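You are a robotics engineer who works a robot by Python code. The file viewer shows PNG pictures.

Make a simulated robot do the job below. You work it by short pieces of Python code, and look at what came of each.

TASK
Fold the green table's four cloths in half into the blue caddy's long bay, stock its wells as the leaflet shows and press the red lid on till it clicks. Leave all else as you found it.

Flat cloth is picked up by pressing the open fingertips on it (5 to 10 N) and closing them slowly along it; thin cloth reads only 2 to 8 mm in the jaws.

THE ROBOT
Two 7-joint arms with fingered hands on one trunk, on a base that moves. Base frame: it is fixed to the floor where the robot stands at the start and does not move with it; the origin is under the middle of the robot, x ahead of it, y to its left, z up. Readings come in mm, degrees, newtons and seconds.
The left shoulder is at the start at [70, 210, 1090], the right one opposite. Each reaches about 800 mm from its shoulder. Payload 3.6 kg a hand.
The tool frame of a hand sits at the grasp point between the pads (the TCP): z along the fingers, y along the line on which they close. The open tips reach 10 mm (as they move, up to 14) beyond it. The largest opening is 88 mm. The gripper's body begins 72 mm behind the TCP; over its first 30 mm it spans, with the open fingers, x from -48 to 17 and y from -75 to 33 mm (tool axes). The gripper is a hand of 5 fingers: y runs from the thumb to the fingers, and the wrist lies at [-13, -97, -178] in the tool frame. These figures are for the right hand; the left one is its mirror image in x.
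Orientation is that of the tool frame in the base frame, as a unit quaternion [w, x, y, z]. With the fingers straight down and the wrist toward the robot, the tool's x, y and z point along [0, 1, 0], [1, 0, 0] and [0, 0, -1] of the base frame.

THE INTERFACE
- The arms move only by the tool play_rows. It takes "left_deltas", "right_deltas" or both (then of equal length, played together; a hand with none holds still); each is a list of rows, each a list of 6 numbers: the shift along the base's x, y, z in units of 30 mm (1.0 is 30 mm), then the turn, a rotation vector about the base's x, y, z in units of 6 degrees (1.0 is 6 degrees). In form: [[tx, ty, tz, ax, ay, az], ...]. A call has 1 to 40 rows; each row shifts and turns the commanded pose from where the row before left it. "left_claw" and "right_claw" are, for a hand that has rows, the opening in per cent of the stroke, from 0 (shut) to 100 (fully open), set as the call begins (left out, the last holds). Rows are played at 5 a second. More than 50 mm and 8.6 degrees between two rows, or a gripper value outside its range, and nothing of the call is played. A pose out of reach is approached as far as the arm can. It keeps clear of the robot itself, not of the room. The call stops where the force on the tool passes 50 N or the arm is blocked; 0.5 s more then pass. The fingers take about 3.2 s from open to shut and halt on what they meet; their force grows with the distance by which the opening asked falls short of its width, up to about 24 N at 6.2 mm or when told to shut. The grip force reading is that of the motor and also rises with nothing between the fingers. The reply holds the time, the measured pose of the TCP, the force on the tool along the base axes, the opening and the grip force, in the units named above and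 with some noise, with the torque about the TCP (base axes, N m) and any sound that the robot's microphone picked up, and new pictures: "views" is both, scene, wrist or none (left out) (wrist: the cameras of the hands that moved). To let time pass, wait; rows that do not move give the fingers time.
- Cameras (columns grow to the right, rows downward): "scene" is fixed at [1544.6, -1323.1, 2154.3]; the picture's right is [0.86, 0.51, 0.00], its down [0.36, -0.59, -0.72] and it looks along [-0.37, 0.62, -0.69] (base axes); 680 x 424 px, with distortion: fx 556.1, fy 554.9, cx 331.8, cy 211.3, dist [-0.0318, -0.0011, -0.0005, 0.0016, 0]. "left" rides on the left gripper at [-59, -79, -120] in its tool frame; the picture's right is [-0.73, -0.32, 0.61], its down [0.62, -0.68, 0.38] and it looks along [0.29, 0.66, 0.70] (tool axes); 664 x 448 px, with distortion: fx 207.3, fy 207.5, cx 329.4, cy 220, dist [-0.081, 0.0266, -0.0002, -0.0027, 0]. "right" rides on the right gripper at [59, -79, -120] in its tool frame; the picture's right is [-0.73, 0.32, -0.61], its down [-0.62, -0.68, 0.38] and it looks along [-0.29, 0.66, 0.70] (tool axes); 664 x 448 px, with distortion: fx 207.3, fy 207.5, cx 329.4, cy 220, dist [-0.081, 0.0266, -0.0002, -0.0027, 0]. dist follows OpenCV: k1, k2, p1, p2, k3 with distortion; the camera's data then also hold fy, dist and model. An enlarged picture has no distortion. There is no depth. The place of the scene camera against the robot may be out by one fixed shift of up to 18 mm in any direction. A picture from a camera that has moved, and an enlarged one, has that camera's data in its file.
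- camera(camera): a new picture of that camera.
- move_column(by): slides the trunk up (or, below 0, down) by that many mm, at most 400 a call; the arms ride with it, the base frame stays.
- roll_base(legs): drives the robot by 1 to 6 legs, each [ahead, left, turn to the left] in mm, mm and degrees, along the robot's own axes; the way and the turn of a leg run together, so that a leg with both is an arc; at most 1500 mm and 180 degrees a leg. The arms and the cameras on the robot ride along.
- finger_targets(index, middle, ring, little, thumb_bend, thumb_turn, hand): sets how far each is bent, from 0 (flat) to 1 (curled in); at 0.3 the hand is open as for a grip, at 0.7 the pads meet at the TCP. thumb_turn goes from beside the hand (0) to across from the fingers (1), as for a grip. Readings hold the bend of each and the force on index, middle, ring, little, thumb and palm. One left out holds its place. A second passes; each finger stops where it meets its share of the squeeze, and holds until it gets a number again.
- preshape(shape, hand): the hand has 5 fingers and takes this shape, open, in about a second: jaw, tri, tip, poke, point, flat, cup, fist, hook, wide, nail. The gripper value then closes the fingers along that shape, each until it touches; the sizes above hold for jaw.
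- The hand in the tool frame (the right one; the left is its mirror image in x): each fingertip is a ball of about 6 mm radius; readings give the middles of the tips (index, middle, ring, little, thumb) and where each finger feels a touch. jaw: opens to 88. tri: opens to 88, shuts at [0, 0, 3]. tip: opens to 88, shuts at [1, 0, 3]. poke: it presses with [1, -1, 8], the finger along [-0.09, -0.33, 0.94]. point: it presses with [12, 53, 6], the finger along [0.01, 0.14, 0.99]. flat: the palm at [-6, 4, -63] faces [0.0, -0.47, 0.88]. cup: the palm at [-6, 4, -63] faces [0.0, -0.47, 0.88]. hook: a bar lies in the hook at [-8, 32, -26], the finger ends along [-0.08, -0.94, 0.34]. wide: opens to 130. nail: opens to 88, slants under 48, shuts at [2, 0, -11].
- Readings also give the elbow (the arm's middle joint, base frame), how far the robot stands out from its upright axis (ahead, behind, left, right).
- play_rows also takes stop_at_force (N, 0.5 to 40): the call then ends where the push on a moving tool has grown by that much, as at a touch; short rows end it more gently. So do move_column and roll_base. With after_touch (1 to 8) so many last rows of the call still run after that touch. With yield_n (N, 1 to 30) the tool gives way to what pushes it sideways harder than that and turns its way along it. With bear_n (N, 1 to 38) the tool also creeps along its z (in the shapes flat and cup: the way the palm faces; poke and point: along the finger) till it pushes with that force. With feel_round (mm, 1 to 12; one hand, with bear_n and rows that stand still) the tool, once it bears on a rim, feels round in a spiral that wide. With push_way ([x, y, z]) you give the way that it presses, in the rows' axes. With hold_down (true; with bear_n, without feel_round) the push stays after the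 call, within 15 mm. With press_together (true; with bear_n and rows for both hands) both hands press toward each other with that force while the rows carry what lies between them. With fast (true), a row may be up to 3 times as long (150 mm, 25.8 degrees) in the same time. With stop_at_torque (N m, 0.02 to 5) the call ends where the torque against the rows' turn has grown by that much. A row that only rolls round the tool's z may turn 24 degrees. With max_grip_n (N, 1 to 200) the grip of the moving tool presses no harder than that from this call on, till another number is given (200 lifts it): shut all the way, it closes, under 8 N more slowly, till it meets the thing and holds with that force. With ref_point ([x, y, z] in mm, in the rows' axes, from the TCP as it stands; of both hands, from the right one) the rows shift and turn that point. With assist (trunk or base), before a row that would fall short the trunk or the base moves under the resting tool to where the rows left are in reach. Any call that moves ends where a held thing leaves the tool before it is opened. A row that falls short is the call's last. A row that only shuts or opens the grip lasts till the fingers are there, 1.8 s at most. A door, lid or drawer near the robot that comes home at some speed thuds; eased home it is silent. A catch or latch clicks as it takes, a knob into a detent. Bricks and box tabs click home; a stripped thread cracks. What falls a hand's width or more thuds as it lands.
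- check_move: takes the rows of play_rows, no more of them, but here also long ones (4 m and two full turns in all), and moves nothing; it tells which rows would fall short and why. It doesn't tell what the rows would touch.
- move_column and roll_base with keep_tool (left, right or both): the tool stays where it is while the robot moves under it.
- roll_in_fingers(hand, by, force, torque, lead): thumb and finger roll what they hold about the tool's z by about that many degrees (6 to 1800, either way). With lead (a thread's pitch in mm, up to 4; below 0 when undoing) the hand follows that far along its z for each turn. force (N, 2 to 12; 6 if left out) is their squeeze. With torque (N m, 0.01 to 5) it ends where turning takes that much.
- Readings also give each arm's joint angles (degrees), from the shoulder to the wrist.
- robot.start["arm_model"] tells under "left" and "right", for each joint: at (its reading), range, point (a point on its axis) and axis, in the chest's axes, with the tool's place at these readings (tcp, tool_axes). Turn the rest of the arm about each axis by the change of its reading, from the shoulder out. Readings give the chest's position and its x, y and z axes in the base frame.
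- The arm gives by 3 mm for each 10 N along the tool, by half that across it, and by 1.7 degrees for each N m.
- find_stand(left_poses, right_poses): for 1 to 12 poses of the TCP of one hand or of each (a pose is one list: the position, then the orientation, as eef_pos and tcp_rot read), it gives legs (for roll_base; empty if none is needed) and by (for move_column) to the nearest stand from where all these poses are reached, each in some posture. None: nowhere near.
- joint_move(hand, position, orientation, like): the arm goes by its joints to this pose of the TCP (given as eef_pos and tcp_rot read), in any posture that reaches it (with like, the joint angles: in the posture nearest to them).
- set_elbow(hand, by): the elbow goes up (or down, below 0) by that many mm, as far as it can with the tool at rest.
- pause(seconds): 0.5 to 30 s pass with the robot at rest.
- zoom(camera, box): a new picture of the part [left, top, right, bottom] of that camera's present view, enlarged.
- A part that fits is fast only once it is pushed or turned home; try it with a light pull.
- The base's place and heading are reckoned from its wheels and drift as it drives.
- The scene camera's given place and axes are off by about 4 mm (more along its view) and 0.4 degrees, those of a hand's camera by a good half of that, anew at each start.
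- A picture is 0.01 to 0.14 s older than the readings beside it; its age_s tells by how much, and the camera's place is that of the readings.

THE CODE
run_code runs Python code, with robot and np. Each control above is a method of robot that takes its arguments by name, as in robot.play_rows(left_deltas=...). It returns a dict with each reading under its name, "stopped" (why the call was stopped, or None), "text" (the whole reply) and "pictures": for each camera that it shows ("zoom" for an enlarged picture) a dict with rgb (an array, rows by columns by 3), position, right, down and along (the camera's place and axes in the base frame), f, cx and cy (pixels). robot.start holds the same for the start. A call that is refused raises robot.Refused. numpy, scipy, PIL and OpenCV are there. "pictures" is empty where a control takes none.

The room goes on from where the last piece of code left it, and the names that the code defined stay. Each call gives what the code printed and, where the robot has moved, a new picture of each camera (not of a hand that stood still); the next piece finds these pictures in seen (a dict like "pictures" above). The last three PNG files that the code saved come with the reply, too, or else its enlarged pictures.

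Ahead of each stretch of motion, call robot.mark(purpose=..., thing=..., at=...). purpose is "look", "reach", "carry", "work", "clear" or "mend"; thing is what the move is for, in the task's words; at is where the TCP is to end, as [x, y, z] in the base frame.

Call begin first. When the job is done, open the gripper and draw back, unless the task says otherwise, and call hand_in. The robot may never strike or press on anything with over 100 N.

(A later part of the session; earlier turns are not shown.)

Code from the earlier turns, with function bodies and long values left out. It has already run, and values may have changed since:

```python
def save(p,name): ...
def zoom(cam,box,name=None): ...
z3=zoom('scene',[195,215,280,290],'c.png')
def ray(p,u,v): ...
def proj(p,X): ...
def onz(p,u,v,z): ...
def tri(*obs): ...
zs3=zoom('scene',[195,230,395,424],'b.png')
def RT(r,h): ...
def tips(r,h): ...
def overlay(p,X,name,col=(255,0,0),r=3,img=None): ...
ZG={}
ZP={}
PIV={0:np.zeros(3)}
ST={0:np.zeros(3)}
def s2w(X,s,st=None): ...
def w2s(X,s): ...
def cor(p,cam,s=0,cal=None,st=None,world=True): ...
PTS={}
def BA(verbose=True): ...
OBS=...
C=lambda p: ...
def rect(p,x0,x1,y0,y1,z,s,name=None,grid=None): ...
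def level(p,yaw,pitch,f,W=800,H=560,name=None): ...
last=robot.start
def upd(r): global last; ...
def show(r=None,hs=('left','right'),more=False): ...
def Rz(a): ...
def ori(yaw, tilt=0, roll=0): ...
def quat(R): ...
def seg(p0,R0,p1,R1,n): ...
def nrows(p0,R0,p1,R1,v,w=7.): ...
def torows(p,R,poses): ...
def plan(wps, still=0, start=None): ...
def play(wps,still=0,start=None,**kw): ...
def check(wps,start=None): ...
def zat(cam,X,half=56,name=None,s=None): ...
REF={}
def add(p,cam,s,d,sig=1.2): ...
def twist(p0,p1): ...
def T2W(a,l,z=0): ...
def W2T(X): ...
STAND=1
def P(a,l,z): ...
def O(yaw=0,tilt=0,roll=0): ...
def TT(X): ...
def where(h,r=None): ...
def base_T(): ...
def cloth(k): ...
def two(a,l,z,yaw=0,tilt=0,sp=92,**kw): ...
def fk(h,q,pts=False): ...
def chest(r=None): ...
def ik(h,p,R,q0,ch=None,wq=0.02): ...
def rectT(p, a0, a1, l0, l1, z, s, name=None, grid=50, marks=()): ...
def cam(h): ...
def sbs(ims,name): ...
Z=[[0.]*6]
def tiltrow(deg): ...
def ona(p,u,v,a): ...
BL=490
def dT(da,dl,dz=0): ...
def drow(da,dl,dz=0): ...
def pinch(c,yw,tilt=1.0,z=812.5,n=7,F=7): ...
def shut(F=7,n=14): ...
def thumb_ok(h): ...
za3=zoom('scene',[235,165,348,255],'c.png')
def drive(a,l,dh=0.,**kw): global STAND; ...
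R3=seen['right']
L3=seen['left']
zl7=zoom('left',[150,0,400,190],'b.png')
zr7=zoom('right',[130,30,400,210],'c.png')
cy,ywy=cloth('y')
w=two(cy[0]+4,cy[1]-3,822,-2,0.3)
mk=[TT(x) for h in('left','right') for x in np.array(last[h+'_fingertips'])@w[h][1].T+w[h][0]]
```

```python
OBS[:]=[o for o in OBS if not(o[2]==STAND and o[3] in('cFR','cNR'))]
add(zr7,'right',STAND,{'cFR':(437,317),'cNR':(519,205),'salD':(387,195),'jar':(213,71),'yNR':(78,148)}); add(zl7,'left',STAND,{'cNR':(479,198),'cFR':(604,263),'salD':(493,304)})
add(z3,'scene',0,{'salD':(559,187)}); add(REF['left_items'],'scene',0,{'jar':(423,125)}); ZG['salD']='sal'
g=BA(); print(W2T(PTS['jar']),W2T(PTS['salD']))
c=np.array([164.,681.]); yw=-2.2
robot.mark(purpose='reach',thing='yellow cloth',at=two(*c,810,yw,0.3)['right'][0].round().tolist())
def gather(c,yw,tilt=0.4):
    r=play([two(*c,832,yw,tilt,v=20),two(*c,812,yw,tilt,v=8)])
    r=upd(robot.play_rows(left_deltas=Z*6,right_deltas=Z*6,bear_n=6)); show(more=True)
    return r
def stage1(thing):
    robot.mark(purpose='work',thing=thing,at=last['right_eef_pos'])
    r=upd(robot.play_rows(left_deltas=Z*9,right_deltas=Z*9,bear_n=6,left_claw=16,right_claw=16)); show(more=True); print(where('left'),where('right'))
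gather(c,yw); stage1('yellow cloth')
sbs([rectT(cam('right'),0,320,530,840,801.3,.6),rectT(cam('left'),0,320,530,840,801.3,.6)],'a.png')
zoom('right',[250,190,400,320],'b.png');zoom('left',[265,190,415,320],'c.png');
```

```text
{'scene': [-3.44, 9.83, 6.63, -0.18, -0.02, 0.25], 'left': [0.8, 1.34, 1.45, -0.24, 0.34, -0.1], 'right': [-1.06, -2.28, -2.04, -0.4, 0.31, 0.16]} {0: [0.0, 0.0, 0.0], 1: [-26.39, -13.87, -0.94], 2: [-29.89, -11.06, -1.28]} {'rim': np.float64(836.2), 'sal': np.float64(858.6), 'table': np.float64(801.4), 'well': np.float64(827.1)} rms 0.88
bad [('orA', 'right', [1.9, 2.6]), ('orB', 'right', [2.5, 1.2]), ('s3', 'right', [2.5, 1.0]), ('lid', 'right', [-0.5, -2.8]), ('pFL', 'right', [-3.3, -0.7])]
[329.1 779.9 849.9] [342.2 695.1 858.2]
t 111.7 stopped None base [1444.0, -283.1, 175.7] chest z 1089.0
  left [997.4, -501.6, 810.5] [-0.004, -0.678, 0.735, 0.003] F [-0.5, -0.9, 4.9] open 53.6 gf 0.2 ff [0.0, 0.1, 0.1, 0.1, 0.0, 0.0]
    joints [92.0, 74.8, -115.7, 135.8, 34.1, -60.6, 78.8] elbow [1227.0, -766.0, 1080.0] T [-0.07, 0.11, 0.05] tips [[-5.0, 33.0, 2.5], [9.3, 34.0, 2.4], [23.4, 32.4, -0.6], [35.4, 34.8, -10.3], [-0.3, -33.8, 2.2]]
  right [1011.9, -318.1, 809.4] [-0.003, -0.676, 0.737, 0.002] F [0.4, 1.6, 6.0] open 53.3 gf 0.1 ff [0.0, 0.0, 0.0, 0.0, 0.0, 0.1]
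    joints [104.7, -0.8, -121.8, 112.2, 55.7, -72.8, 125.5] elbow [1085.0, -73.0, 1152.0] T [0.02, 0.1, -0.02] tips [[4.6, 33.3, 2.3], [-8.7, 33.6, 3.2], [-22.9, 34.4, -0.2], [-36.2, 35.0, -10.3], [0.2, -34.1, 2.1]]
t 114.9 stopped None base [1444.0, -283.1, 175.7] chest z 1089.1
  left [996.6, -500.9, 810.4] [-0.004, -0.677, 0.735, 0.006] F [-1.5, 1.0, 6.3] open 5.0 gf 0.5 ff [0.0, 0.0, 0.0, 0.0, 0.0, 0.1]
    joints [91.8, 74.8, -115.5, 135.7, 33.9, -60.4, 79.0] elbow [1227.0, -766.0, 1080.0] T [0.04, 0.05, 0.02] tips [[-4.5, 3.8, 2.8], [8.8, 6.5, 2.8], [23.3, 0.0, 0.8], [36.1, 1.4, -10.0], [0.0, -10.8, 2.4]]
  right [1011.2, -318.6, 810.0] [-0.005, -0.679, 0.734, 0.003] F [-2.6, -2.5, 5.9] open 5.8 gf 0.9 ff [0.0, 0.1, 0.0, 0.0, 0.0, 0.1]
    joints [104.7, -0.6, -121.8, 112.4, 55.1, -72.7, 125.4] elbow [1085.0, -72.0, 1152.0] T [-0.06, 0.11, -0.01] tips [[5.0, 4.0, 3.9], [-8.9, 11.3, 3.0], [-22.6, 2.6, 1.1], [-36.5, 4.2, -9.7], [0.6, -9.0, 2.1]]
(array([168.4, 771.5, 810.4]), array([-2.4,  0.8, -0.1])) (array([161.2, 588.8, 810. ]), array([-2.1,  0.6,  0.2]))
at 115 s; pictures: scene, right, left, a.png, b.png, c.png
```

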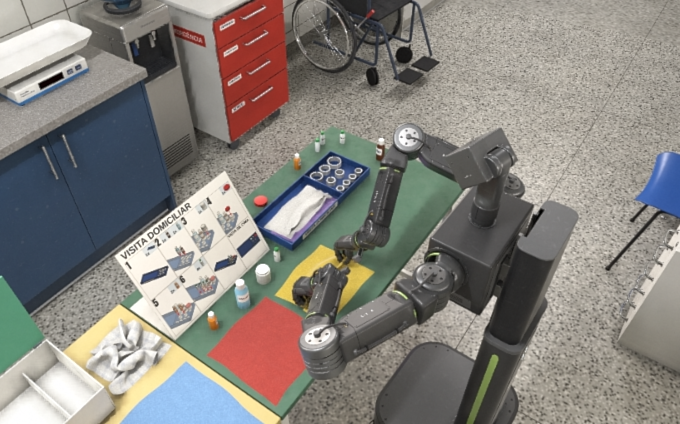

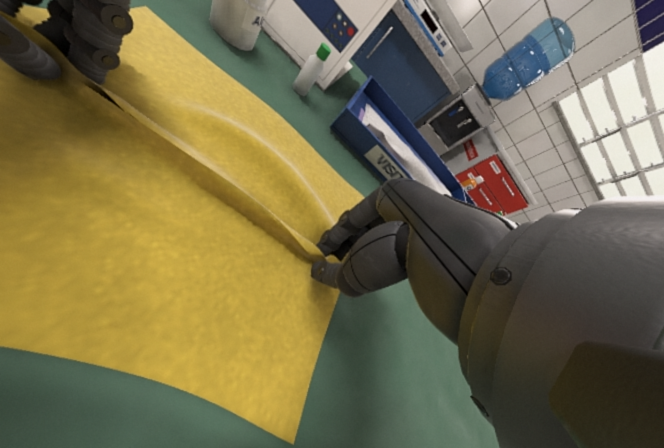

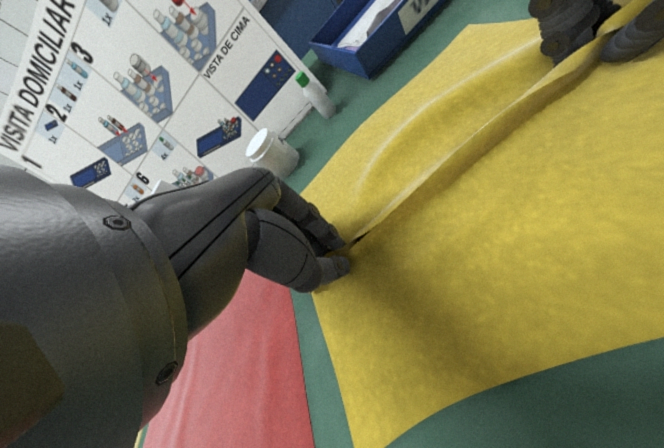

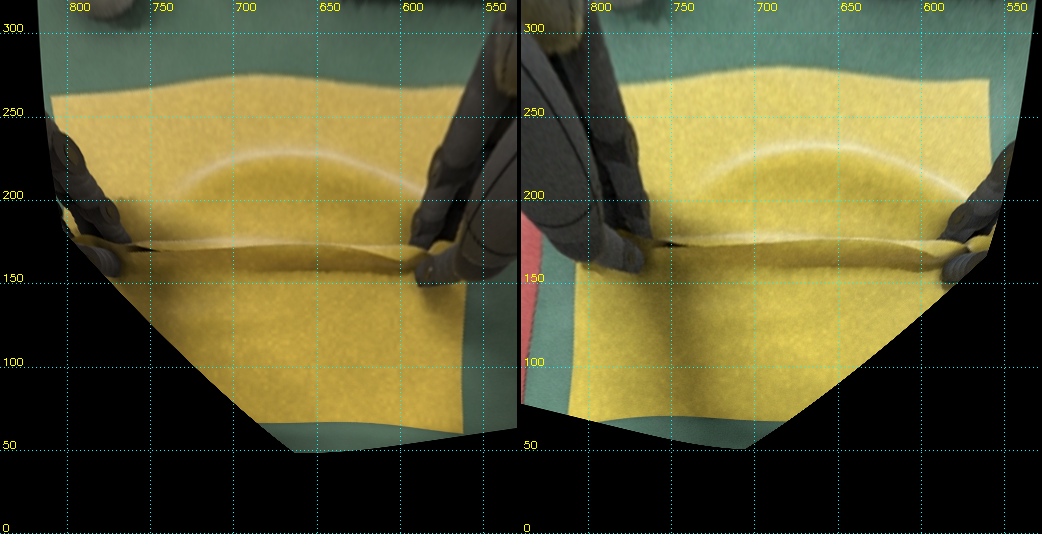

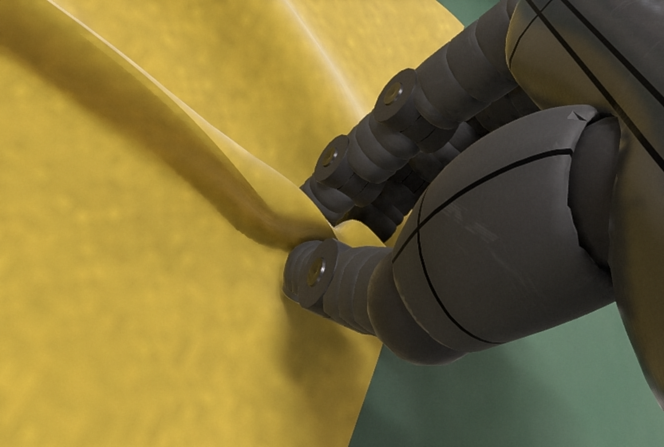

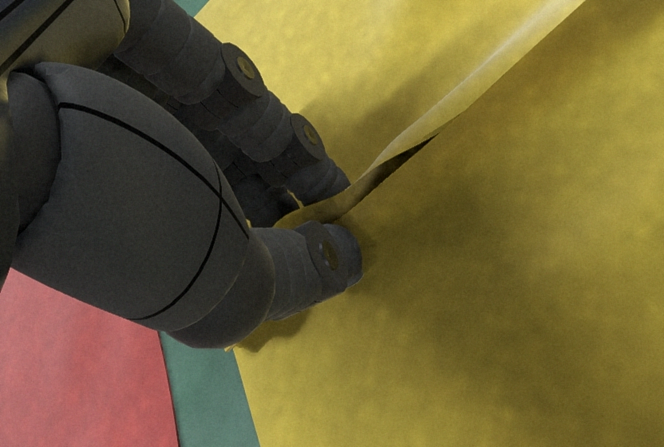

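```python
r=upd(robot.play_rows(left_deltas=Z*6,right_deltas=Z*6,bear_n=3,left_claw=0,right_claw=0)); show(more=True)
print(thumb_ok('left'),thumb_ok('right'))
if thumb_ok('left') and thumb_ok('right'):
    robot.mark(purpose='carry',thing='yellow cloth',at=two(490,BL,945,0,28)['right'][0].round().tolist())
    r=play([two(*c,835,yw,1,v=9),two(c[0]+10,c[1]-8,900,yw,4,v=17),two(c[0]+35,c[1]-50,975,yw,10,v=24),two(290,540,992,0,16,v=34),two(430,BL+2,985,0,24,v=35),two(478,BL,966,0,27,v=22),two(490,BL,945,0,28,v=14)]); show(more=True); print(where('left'),where('right'))
za1=zoom('right',[100,200,380,400],'a.png');za2=zoom('left',[300,200,620,420],'b.png');za3=zoom('scene',[235,155,348,245],'c.png')
```

```text
t 116.8 stopped None base [1444.0, -283.1, 175.7] chest z 1089.0
  left [997.9, -500.9, 811.1] [-0.002, -0.677, 0.736, 0.004] F [0.6, 1.2, 2.4] open 0.0 gf 24.7 ff [0.0, 0.0, 0.1, 0.0, 0.0, 0.1]
    joints [91.8, 74.9, -115.4, 136.0, 34.2, -60.6, 78.7] elbow [1228.0, -766.0, 1080.1] T [-0.02, 0.0, 0.02] tips [[-5.1, 4.2, 4.7], [9.4, 3.8, 2.7], [23.5, -0.5, -0.6], [35.2, 0.6, -10.4], [0.4, -5.5, 0.7]]
  right [1012.1, -318.2, 810.1] [-0.003, -0.679, 0.734, 0.003] F [1.0, 0.4, 3.0] open 0.0 gf 24.3 ff [0.0, 0.0, 0.1, 0.0, 0.0, 0.0]
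    joints [104.7, -0.6, -121.7, 112.4, 55.4, -72.8, 125.2] elbow [1085.0, -72.0, 1152.0] T [0.02, 0.22, -0.02] tips [[6.6, 3.8, 4.0], [-9.0, 5.8, 2.8], [-24.6, -1.6, 0.0], [-35.8, -0.9, -9.9], [-1.2, -3.8, 0.7]]
True True
t 122.3 stopped None base [1444.0, -283.1, 175.7] chest z 1089.8
  left [682.5, -297.8, 944.3] [-0.167, -0.675, 0.697, 0.174] F [0.8, 2.5, 2.9] open 0.0 gf 24.0 ff [0.1, 0.0, 0.0, 0.0, 0.1, 0.0]
    joints [97.7, 16.8, -110.2, 68.0, 35.2, -48.9, 86.6] elbow [1051.0, -525.0, 1120.0] T [-0.06, -0.26, 0.08] tips [[-5.6, 5.0, 3.9], [11.7, 0.3, 2.3], [23.5, -0.5, -0.6], [35.2, 0.6, -10.4], [-1.7, -5.8, 1.3]]
  right [689.8, -113.9, 943.9] [-0.168, -0.673, 0.7, 0.173] F [-1.0, -3.0, -0.6] open 0.0 gf 23.6 ff [0.0, 0.1, 0.1, 0.0, 0.0, 0.0]
    joints [105.0, 19.4, -124.6, 69.2, 39.0, -35.5, 91.9] elbow [1101.0, 35.0, 1151.0] T [0.08, -0.03, -0.05] tips [[6.6, 3.8, 4.0], [-9.0, 5.8, 2.8], [-24.6, -1.6, 0.0], [-35.8, -0.9, -9.9], [-1.9, -2.0, 0.6]]
(array([490.5, 581.4, 944.3]), array([ 0.5, 27.9, -0.1])) (array([490.7, 397.3, 943.9]), array([ 0.1, 27.9,  0.1]))
at 123 s; pictures: scene, right, left, a.png, b.png, c.png
```

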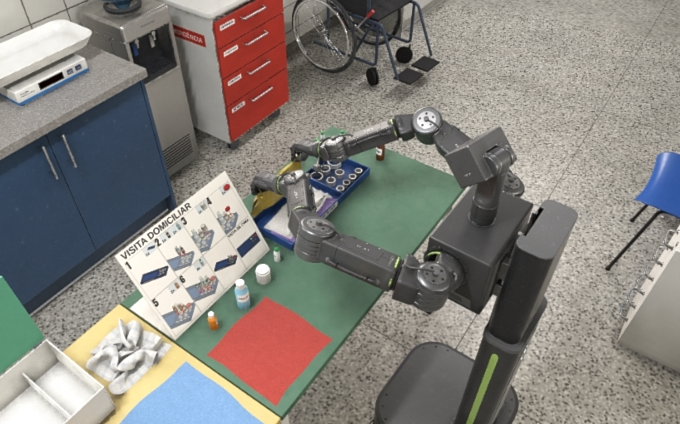

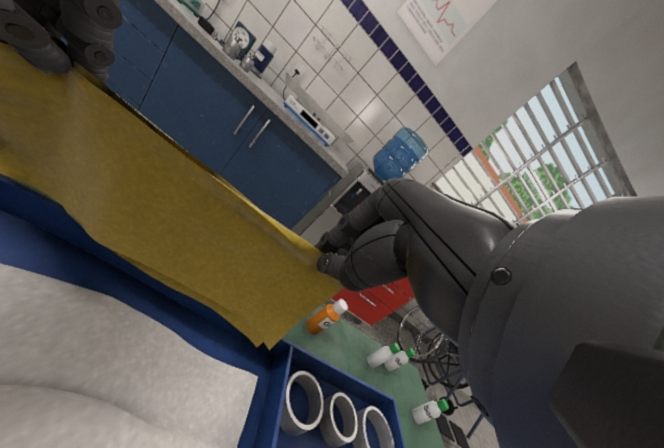

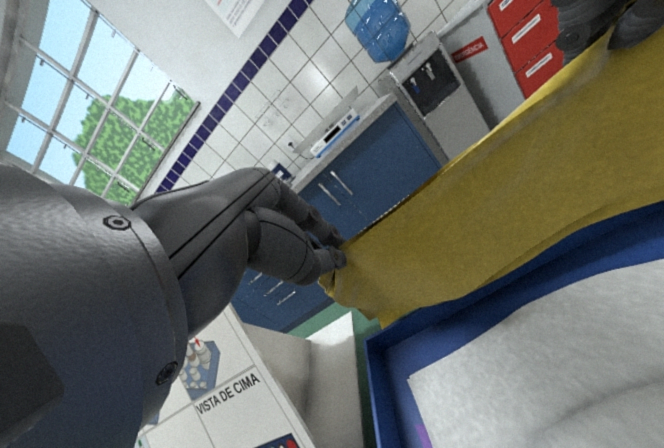

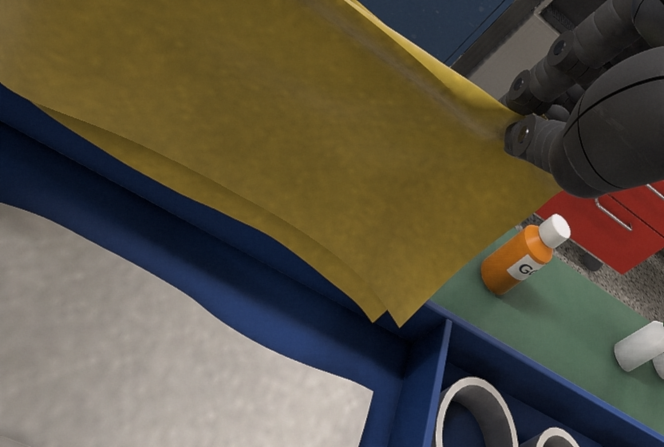

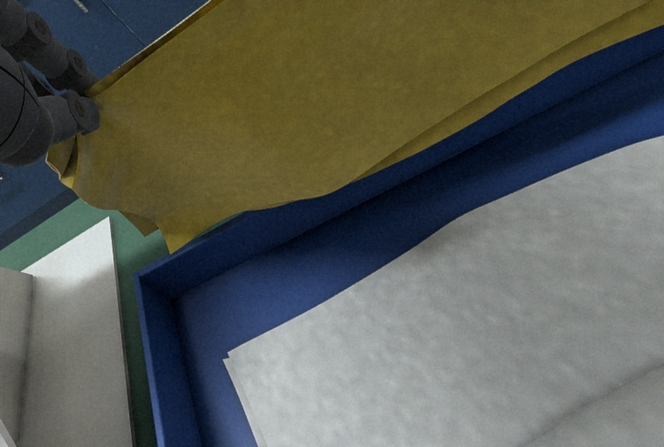

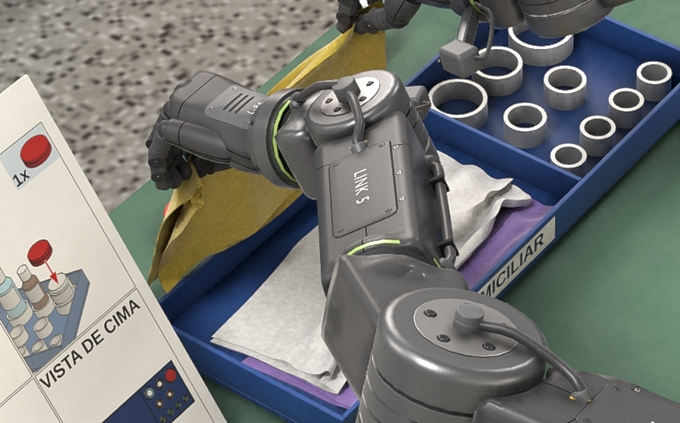

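```python
robot.mark(purpose='work',thing='yellow cloth',at=two(376,BL,850,0,24)['right'][0].round().tolist())
r=play([two(478,BL,930,0,29,v=12),two(462,BL,914,0,30,v=11),two(436,BL,892,0,30,v=13),two(406,BL,869,0,27,v=13),two(380,BL,851,0,24,v=11)]); show(); print(where('left'),where('right'))
za3=zoom('scene',[235,165,348,255],'c.png')
sbs([rectT(cam('right'),300,520,320,660,814,.6),rectT(cam('left'),300,520,320,660,814,.6)],'a.png')
```

```text
t 126.4 stopped None base [1444.0, -283.1, 175.7] chest z 1089.1
  left [793.3, -303.6, 851.0] [-0.145, -0.677, 0.706, 0.149] F [0.4, 2.7, 2.1] open 0.0 gf 24.1 ff [0.0, 0.1, 0.0, 0.1, 0.1, 0.0]
  right [800.8, -119.4, 850.9] [-0.145, -0.677, 0.705, 0.152] F [-1.6, -3.4, -0.5] open 0.0 gf 24.1 ff [0.1, 0.0, 0.0, 0.1, 0.0, 0.1]
(array([379.6, 582.7, 851. ]), array([-0. , 24. ,  0.2])) (array([379.5, 398.3, 850.9]), array([-0. , 24.3, -0.1]))
at 126 s; pictures: scene, right, left, c.png, a.png
```

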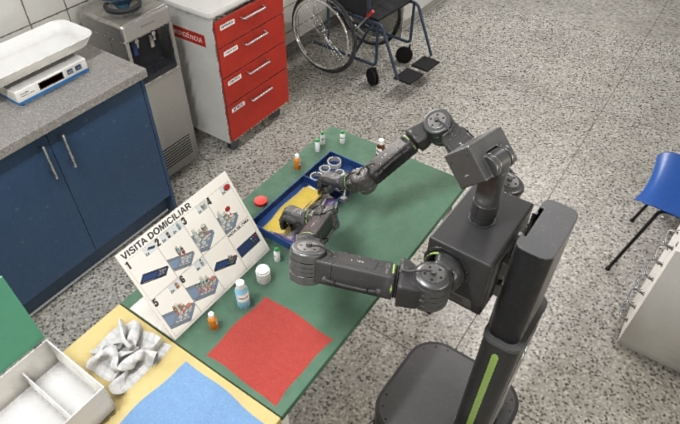

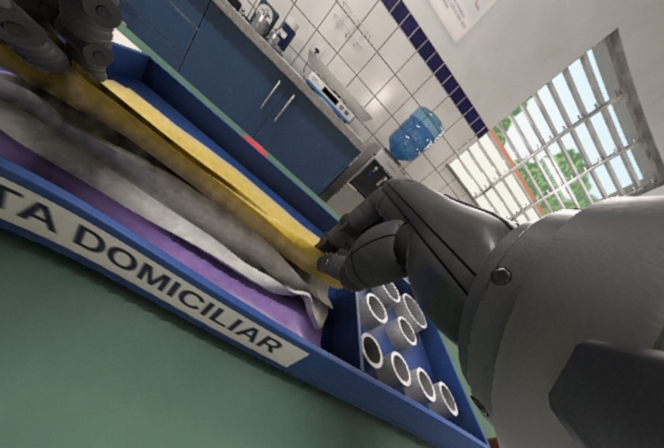

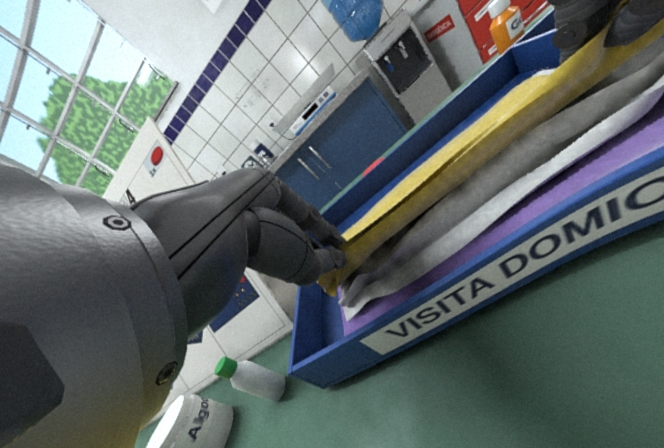

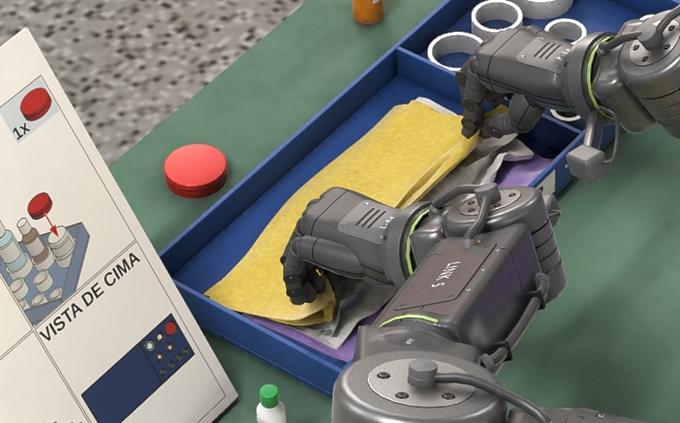

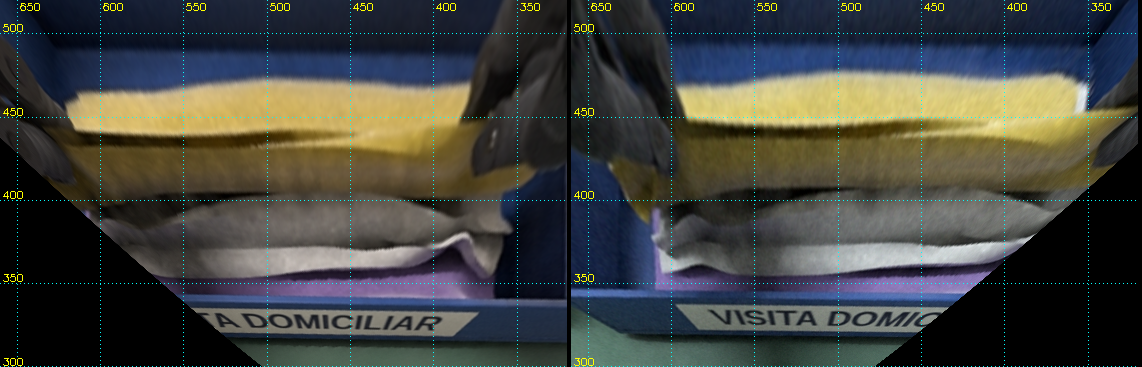

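```python
robot.mark(purpose='clear',thing='yellow cloth',at=two(320,BL,905,0,15)['right'][0].round().tolist())
r=play([two(373,BL,851,0,26,n=5)],left_claw=34,right_claw=34); show()
r=play([two(362,BL,872,0,24,v=11),two(320,BL+5,910,0,15,v=20),two(235,BL+45,910,-1,6,v=32),two(178,BL+110,888,-2,0.4,v=32)],left_claw=62,right_claw=62); show()
za3=zoom('scene',[235,165,348,255],'c.png')
rectT(C(za3),300,520,320,660,820,.5,'a.png');
```

```text
t 128.5 stopped None base [1444.0, -283.1, 175.7] chest z 1086.3
  left [799.6, -304.3, 851.0] [-0.155, -0.675, 0.702, 0.163] F [0.2, 0.1, 2.2] open 31.7 gf 0.1 ff [0.0, 0.0, 0.0, 0.0, 0.1, 0.1]
  right [806.6, -119.8, 850.8] [-0.154, -0.675, 0.703, 0.163] F [-1.4, -1.0, -1.1] open 31.3 gf 0.1 ff [0.0, 0.0, 0.0, 0.0, 0.0, 0.0]
t 131.4 stopped None base [1444.0, -283.1, 175.7] chest z 1088.7
  left [987.3, -421.2, 888.1] [-0.002, -0.678, 0.735, 0.004] F [0.1, 0.3, 0.0] open 52.6 gf 0.0 ff [0.0, 0.0, 0.0, 0.0, 0.0, 0.0]
  right [1001.1, -238.0, 888.0] [-0.002, -0.678, 0.736, 0.001] F [-0.2, -0.1, -0.7] open 52.9 gf 0.1 ff [0.0, 0.1, 0.0, 0.0, 0.1, 0.1]
at 131 s; pictures: scene, right, left, c.png, a.png
```

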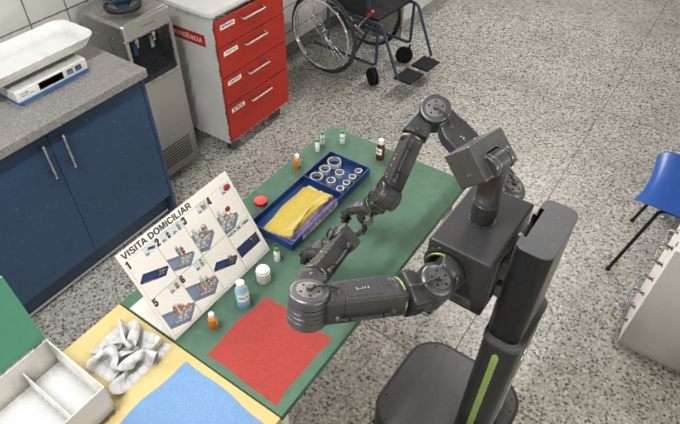

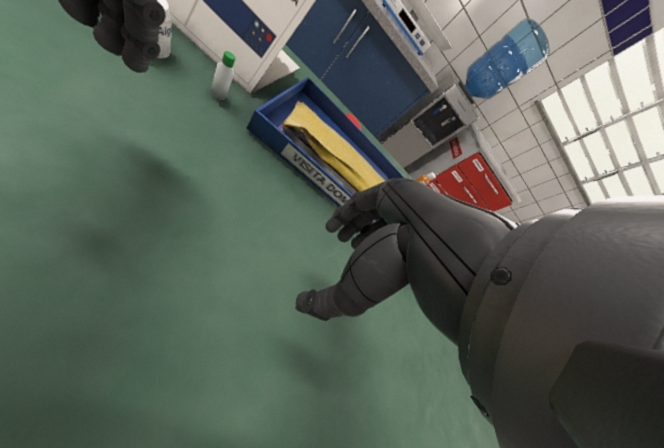

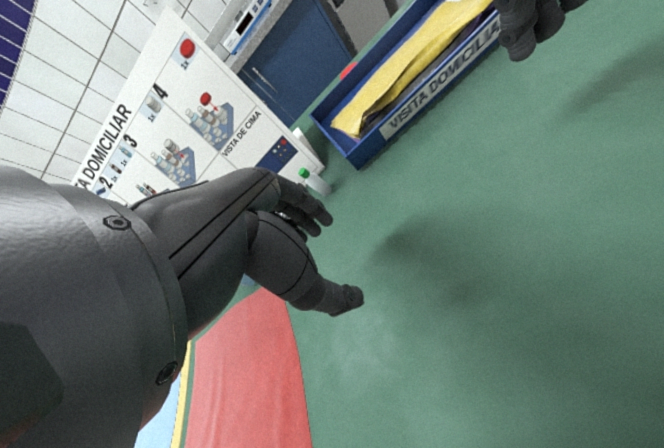

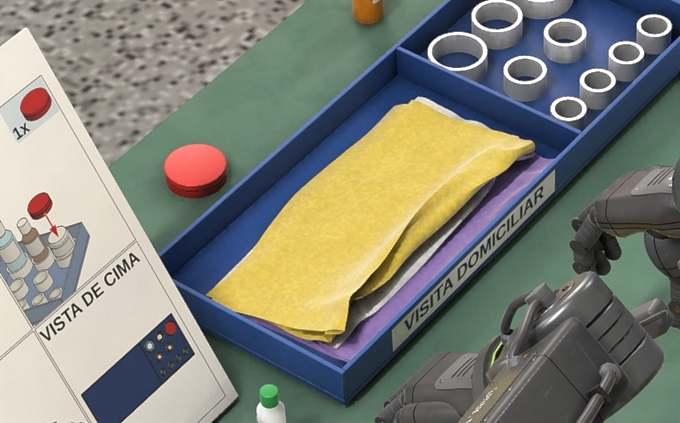

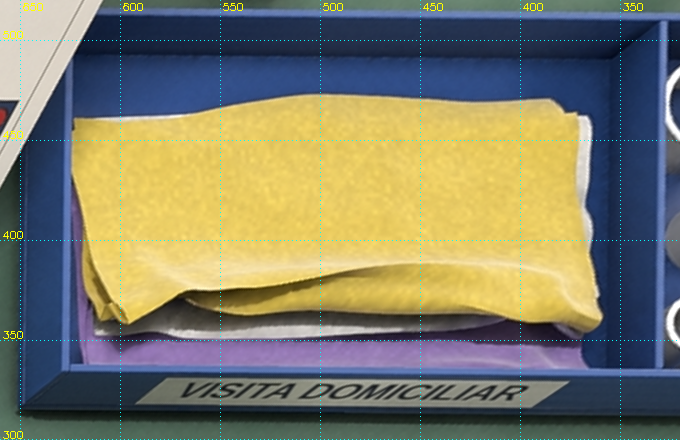

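```python
for n,(u,v) in {'rNR':(150,271),'rNL':(279,145),'rFL':(421,237),'rFR':(302,382)}.items():
    OBS.append((zs3,'scene',0,n,u,v,1.2)); ZG[n]='table'; PTS[n]=onz(C(zs3),u,v,801.3)
cr_,ywr=cloth('r'); print(cr_,ywr,base_T())
robot.mark(purpose='reach',thing='red cloth',at=two(*cr_,812,ywr)['right'][0].round().tolist())
r=drive(-268,base_T()[0][1]+290); show(); print(where('left'),where('right'))
R4=robot.camera(camera='right')['pictures']['right'];L4=robot.camera(camera='left')['pictures']['left']
sbs([rectT(cor(R4,'right',STAND),0,400,780,1130,801.3,.8),rectT(cor(L4,'left',STAND),0,400,780,1130,801.3,.8),rectT(C(zs3),0,400,780,1130,801.3,.8)],'a.png')
zr8=zoom('right',[60,0,400,230],'b.png');zl8=zoom('left',[280,0,620,230],'c.png')
```

```text
[159.2 958. ] -2.228980947412706 (array([-269.8,  535.8]), np.float64(-1.9750606357758898))
leg [ -8. 290.   0.] stopped None base (array([-263.2,  817.7]), np.float64(-1.9750606357758898))
t 133.8 stopped None base [1426.0, -564.5, 175.7] chest z 1088.7
  left [974.9, -707.7, 888.1] [-0.002, -0.679, 0.734, 0.004] F [0.4, 0.5, 0.2] open 52.6 gf 0.0 ff [0.0, 0.0, 0.0, 0.0, 0.1, 0.0]
  right [988.5, -525.2, 888.2] [-0.001, -0.679, 0.734, 0.001] F [-0.7, 0.0, -1.1] open 52.9 gf 0.0 ff [0.0, 0.0, 0.1, 0.0, 0.1, 0.0]
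(array([181.7, 979.1, 888.1]), array([-2.1,  0.5, -0.1])) (array([175.5, 796.2, 888.2]), array([-2.1,  0.2,  0. ]))
at 134 s; pictures: scene, right, left, a.png, b.png, c.png
```

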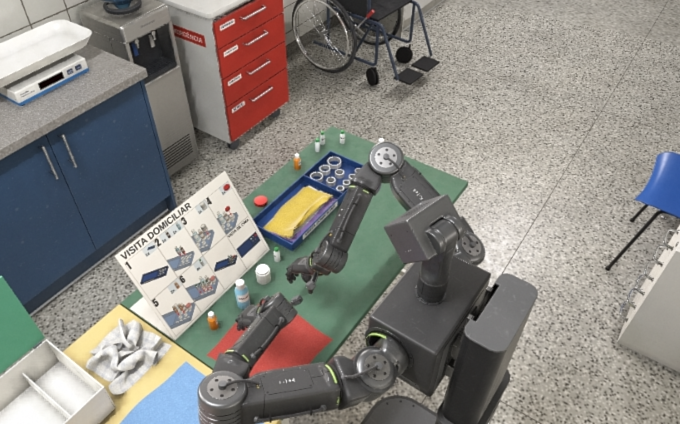

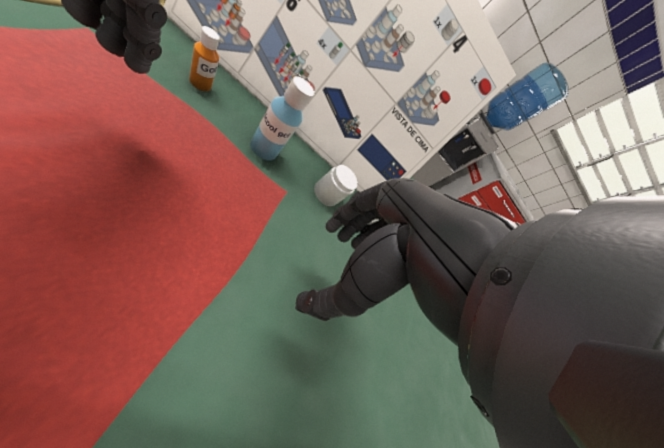

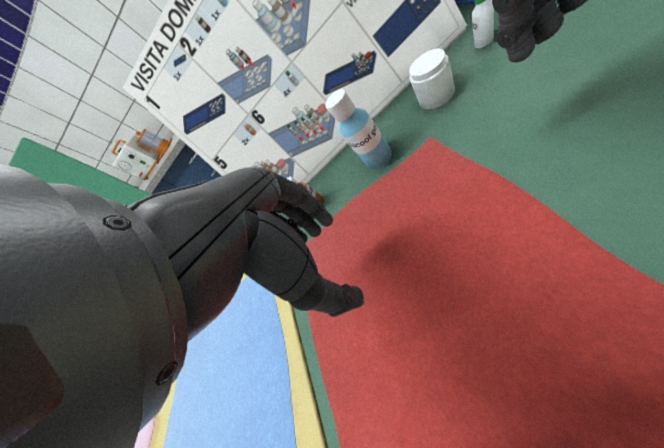

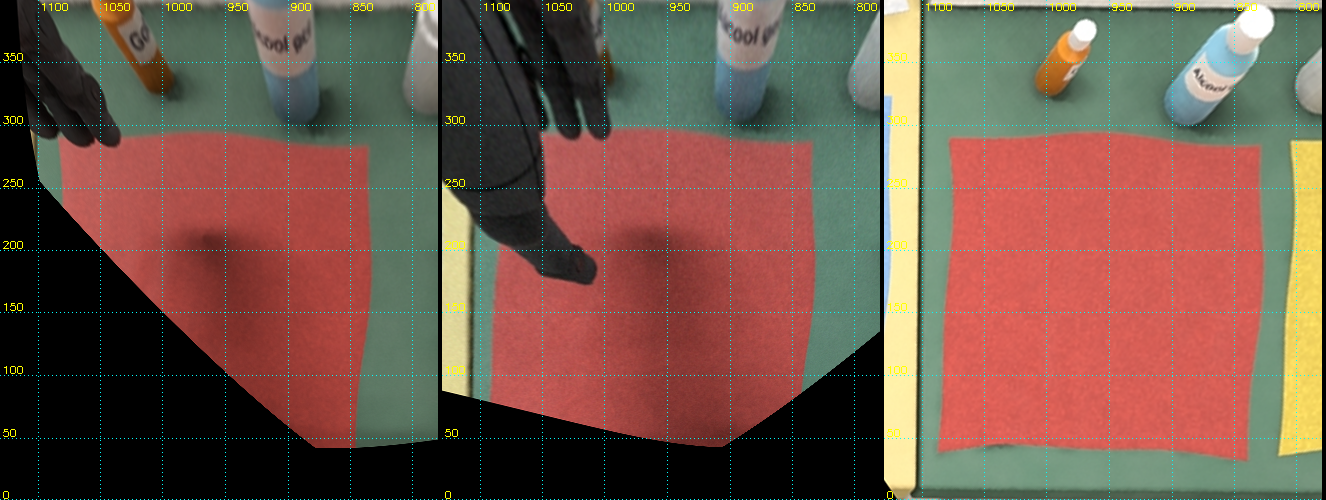

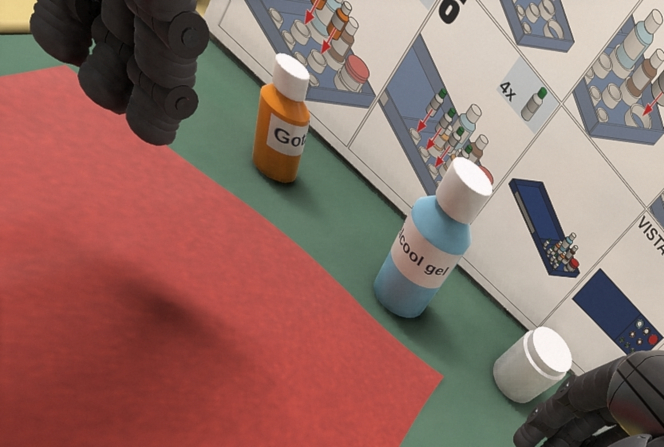

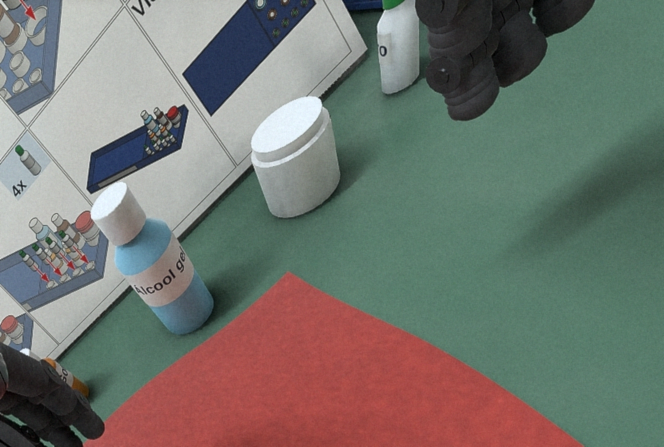

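```python
add(zr8,'right',STAND,{'rNL':(444,377),'jar':(552,350),'alc':(473,176),'or2':(292,66)}); add(zl8,'left',STAND,{'rNL':(289,271),'jar':(286,124),'alc':(109,201)})
add(REF['left_items'],'scene',0,{'alc':(286,207),'or2':(111,396)})
g=BA(); print([W2T(PTS[k]) for k in('jar','alc','or2')],cloth('r'))
c=np.array([167.,954.]); yw=-2.0
robot.mark(purpose='reach',thing='red cloth',at=two(*c,810,yw,0.3)['right'][0].round().tolist())
r=play([two(c[0]+2,c[1]-8,850,yw,0.4,v=25)],left_claw=54,right_claw=54)
gather(c,yw); stage1('red cloth')
sbs([rectT(cam('right'),0,320,800,1110,801.3,.6),rectT(cam('left'),0,320,800,1110,801.3,.6)],'a.png')
zoom('right',[250,190,400,320],'b.png');zoom('left',[265,190,415,320],'c.png');
```

```text
{'scene': [-3.74, 9.78, 7.08, -0.18, -0.02, 0.24], 'left': [1.0, 1.52, 1.55, -0.23, 0.32, -0.11], 'right': [-0.81, -2.67, -2.16, -0.43, 0.29, 0.12]} {0: [0.0, 0.0, 0.0], 1: [-26.59, -13.68, -0.94], 2: [-30.03, -10.36, -1.23], 3: [-34.42, -9.93, -1.67]} {'rim': np.float64(836.2), 'sal': np.float64(858.5), 'table': np.float64(801.4), 'well': np.float64(827.1)} rms 0.86
bad [('orA', 'right', [1.8, 2.6]), ('s3', 'right', [2.5, 1.0]), ('lid', 'right', [-0.4, -2.8]), ('pFL', 'right', [-3.7, -0.8])]
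[array([329.1, 779.7, 850. ]), array([316.7, 888.6, 905.4]), array([334.3, 997.5, 866.5])] (array([160. , 957.9]), np.float64(-2.2138242013163754))
t 138.9 stopped None base [1425.9, -564.6, 175.7] chest z 1087.5
  left [983.7, -778.5, 810.8] [-0.001, -0.681, 0.732, 0.002] F [-0.2, 0.3, 7.7] open 48.2 gf 0.2 ff [0.1, 0.1, 0.0, 0.0, 0.1, 0.1]
    joints [98.7, 71.7, -122.6, 135.7, 34.5, -60.6, 82.7] elbow [1201.0, -1045.0, 1090.0] T [-0.04, -0.12, 0.04] tips [[-4.9, 30.1, 3.1], [9.3, 29.8, 3.1], [24.0, 29.4, 0.2], [36.0, 32.2, -8.9], [0.2, -29.4, 2.4]]
  right [995.8, -595.1, 810.2] [-0.002, -0.682, 0.731, 0.003] F [-1.0, -1.0, 8.0] open 47.9 gf 0.0 ff [0.0, 0.0, 0.0, 0.1, 0.4, 0.0]
    joints [106.8, 0.0, -123.5, 113.1, 55.9, -70.3, 125.4] elbow [1074.0, -353.0, 1161.0] T [0.03, -0.09, -0.01] tips [[5.3, 29.8, 3.5], [-8.3, 30.4, 3.0], [-23.3, 29.5, 0.6], [-34.8, 30.1, -9.7], [0.6, -29.8, 3.3]]
t 142.6 stopped None base [1426.0, -564.6, 175.7] chest z 1087.5
  left [983.9, -777.4, 810.7] [-0.003, -0.684, 0.73, 0.003] F [-0.8, 2.5, 6.5] open 4.7 gf 0.0 ff [0.0, 0.0, 0.0, 0.0, 0.0, 0.1]
    joints [98.3, 71.5, -122.3, 136.0, 33.9, -61.3, 83.5] elbow [1200.0, -1044.0, 1090.1] T [0.04, 0.03, 0.0] tips [[-5.2, 3.6, 2.4], [9.0, 9.1, 3.3], [23.2, 1.7, 1.4], [35.9, 3.9, -9.7], [-0.2, -8.9, 1.9]]
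  right [995.1, -594.5, 809.8] [-0.004, -0.682, 0.731, 0.006] F [-1.2, 0.7, 5.6] open 3.6 gf 0.5 ff [0.1, 0.0, 0.0, 0.1, 0.1, 0.0]
    joints [106.6, 0.0, -123.5, 113.2, 55.4, -70.7, 125.6] elbow [1074.0, -354.0, 1160.0] T [-0.09, 0.1, 0.06] tips [[4.8, 3.4, 3.7], [-8.6, 6.2, 2.5], [-23.5, -0.1, 1.1], [-34.9, 1.3, -9.8], [-0.2, -8.7, 2.2]]
(array([ 169.8, 1044.6,  810.7]), array([-1.8,  0.5,  0. ])) (array([164.8, 861.4, 809.8]), array([-2. ,  0.8, -0.1]))
at 143 s; pictures: scene, right, left, a.png, b.png, c.png
```

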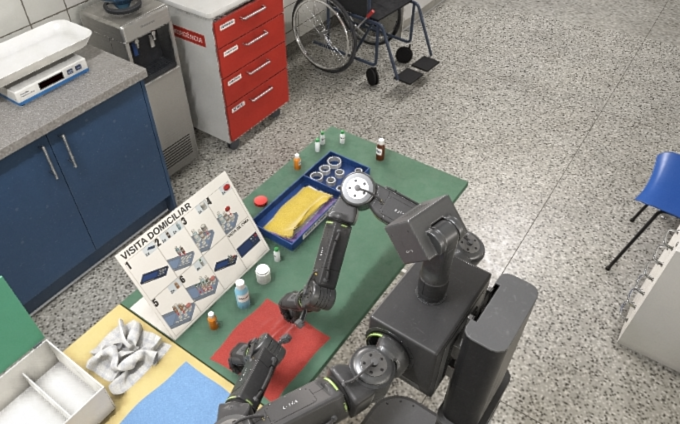

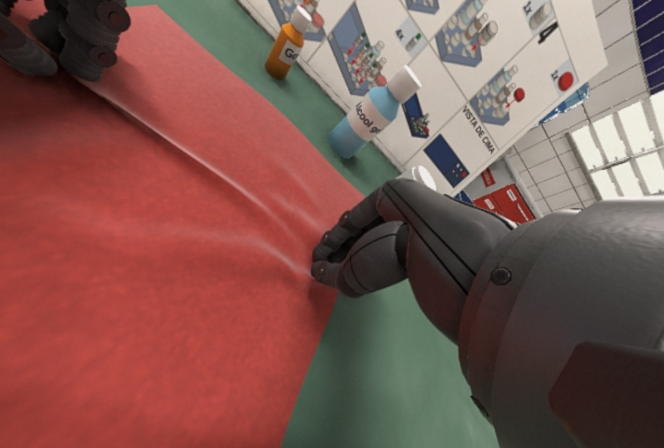

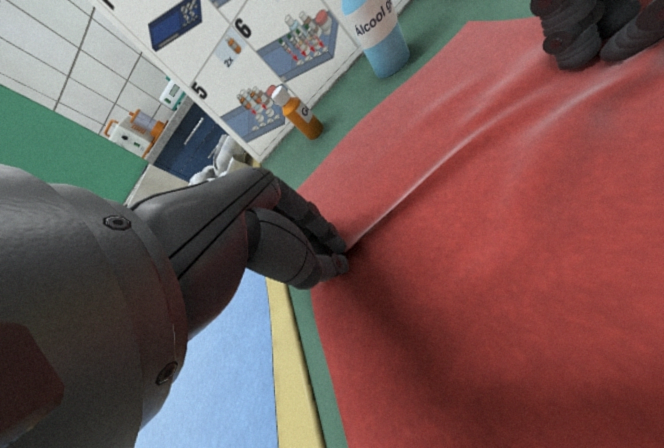

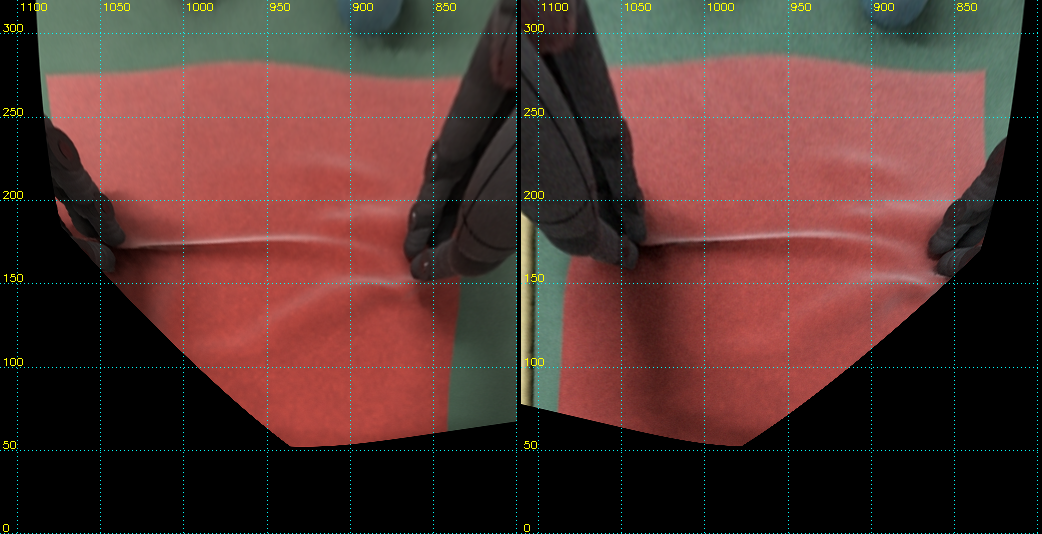

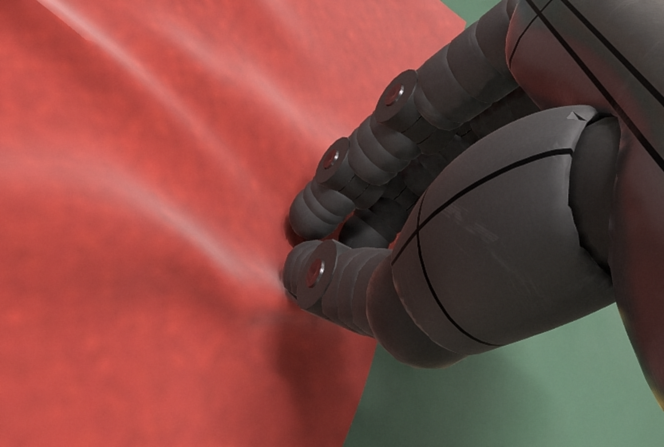

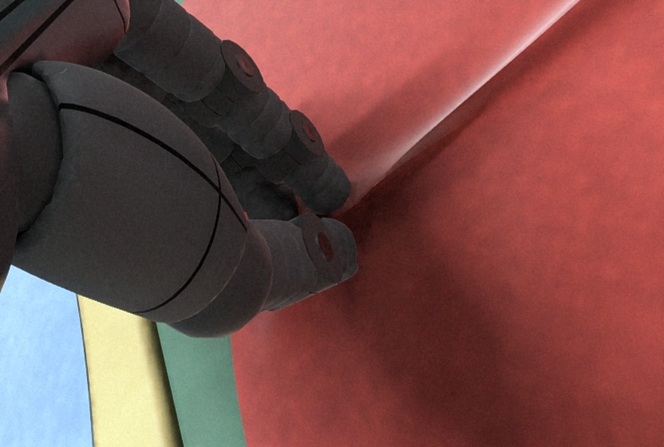

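```python
zoom('right',[0,0,170,120],'b.png');zoom('left',[500,0,664,120],'c.png')
zz=zoom('scene',[195,285,345,415]); rectT(C(zz),0,320,800,1110,801.3,.6,'a.png');
```

```text
at 143 s; pictures: b.png, c.png, a.png
```

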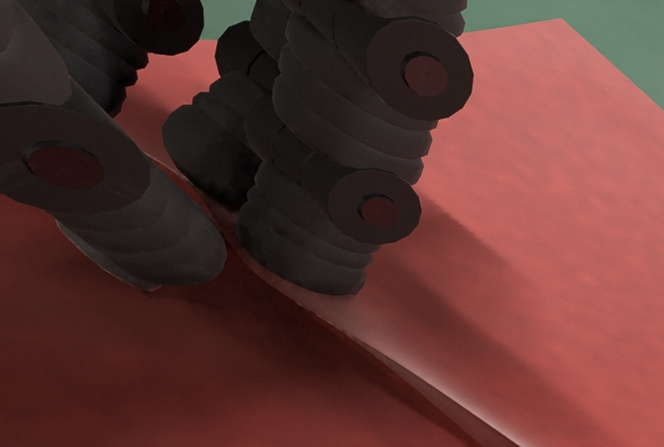

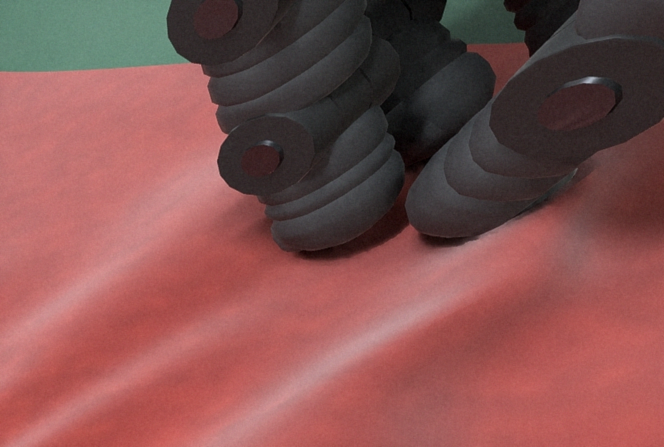

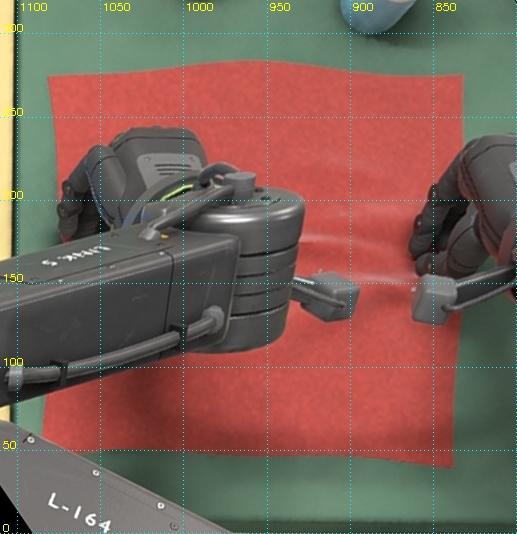

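```python
robot.mark(purpose='mend',thing='red cloth',at=two(163,954,810,-1.5,0.4)['right'][0].round().tolist())
r=play([two(167,954,821,yw,0.4,n=2)])
c=np.array([163.,954.]); yw=-1.5
r=play([two(*c,821,yw,0.4,n=8)],left_claw=63,right_claw=63)
r=play([two(*c,812,yw,0.4,n=2)])
r=upd(robot.play_rows(left_deltas=Z*6,right_deltas=Z*6,bear_n=6.5)); show(more=True)
stage1('red cloth')
sbs([rectT(cam('right'),0,320,800,1110,801.3,.6),rectT(cam('left'),0,320,800,1110,801.3,.6)],'a.png')
zoom('right',[0,0,170,120],'b.png');zoom('left',[500,0,664,120],'c.png');
```

```text
t 148.5 stopped None base [1426.0, -564.6, 175.7] chest z 1087.5
  left [988.3, -779.1, 810.9] [-0.005, -0.687, 0.727, 0.003] F [-0.5, -0.2, 8.2] open 58.3 gf 7.4 ff [0.1, 0.0, 0.1, 0.0, 0.0, 0.0]
    joints [97.4, 72.1, -121.7, 136.9, 33.2, -62.5, 84.0] elbow [1203.0, -1044.9, 1088.0] T [-0.11, -0.03, 0.03] tips [[-4.9, 34.7, 4.2], [9.5, 33.3, 4.2], [22.8, 34.4, 0.3], [34.1, 33.5, -9.5], [1.2, -34.1, 3.6]]
  right [999.4, -595.4, 809.9] [-0.002, -0.685, 0.728, 0.004] F [0.3, -0.8, 7.2] open 54.7 gf 0.0 ff [0.0, 0.1, 0.1, 0.1, 0.1, 0.1]
    joints [106.2, 0.2, -123.0, 113.8, 55.2, -71.2, 125.2] elbow [1073.0, -352.0, 1158.0] T [0.0, 0.04, 0.03] tips [[4.9, 34.4, 2.6], [-9.1, 32.7, 3.5], [-22.9, 34.7, 0.1], [-36.3, 35.4, -9.7], [0.4, -35.0, 3.3]]
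t 151.8 stopped None base [1426.0, -564.6, 175.7] chest z 1087.5
  left [988.1, -778.9, 810.5] [-0.006, -0.687, 0.727, 0.006] F [-1.5, 0.8, 5.3] open 10.1 gf 0.0 ff [0.0, 0.0, 0.0, 0.1, 0.1, 0.0]
    joints [97.0, 72.4, -121.5, 137.1, 32.5, -62.3, 84.2] elbow [1204.1, -1046.0, 1087.0] T [0.01, 0.08, 0.01] tips [[-5.2, 10.8, 2.6], [10.1, 8.2, 2.7], [23.1, 3.6, 0.4], [35.8, 6.4, -9.3], [-0.6, -9.6, 1.7]]
  right [998.9, -596.0, 809.5] [-0.002, -0.685, 0.728, 0.005] F [-2.1, -1.6, 6.2] open 2.5 gf 0.5 ff [0.1, 0.0, 0.0, 0.0, 0.4, 0.0]
    joints [106.1, 0.2, -123.0, 113.8, 55.0, -71.4, 125.3] elbow [1073.0, -353.0, 1158.0] T [0.05, 0.11, 0.0] tips [[4.8, 0.8, 3.4], [-9.5, 7.1, 2.8], [-22.4, -1.4, 1.6], [-35.9, -0.2, -9.5], [-1.2, -8.9, 1.6]]
(array([ 165.5, 1045.9,  810.5]), array([-1.3,  1. ,  0. ])) (array([160.9, 862.8, 809.5]), array([-1.6,  0.6, -0.2]))
at 152 s; pictures: scene, right, left, a.png, b.png, c.png
```

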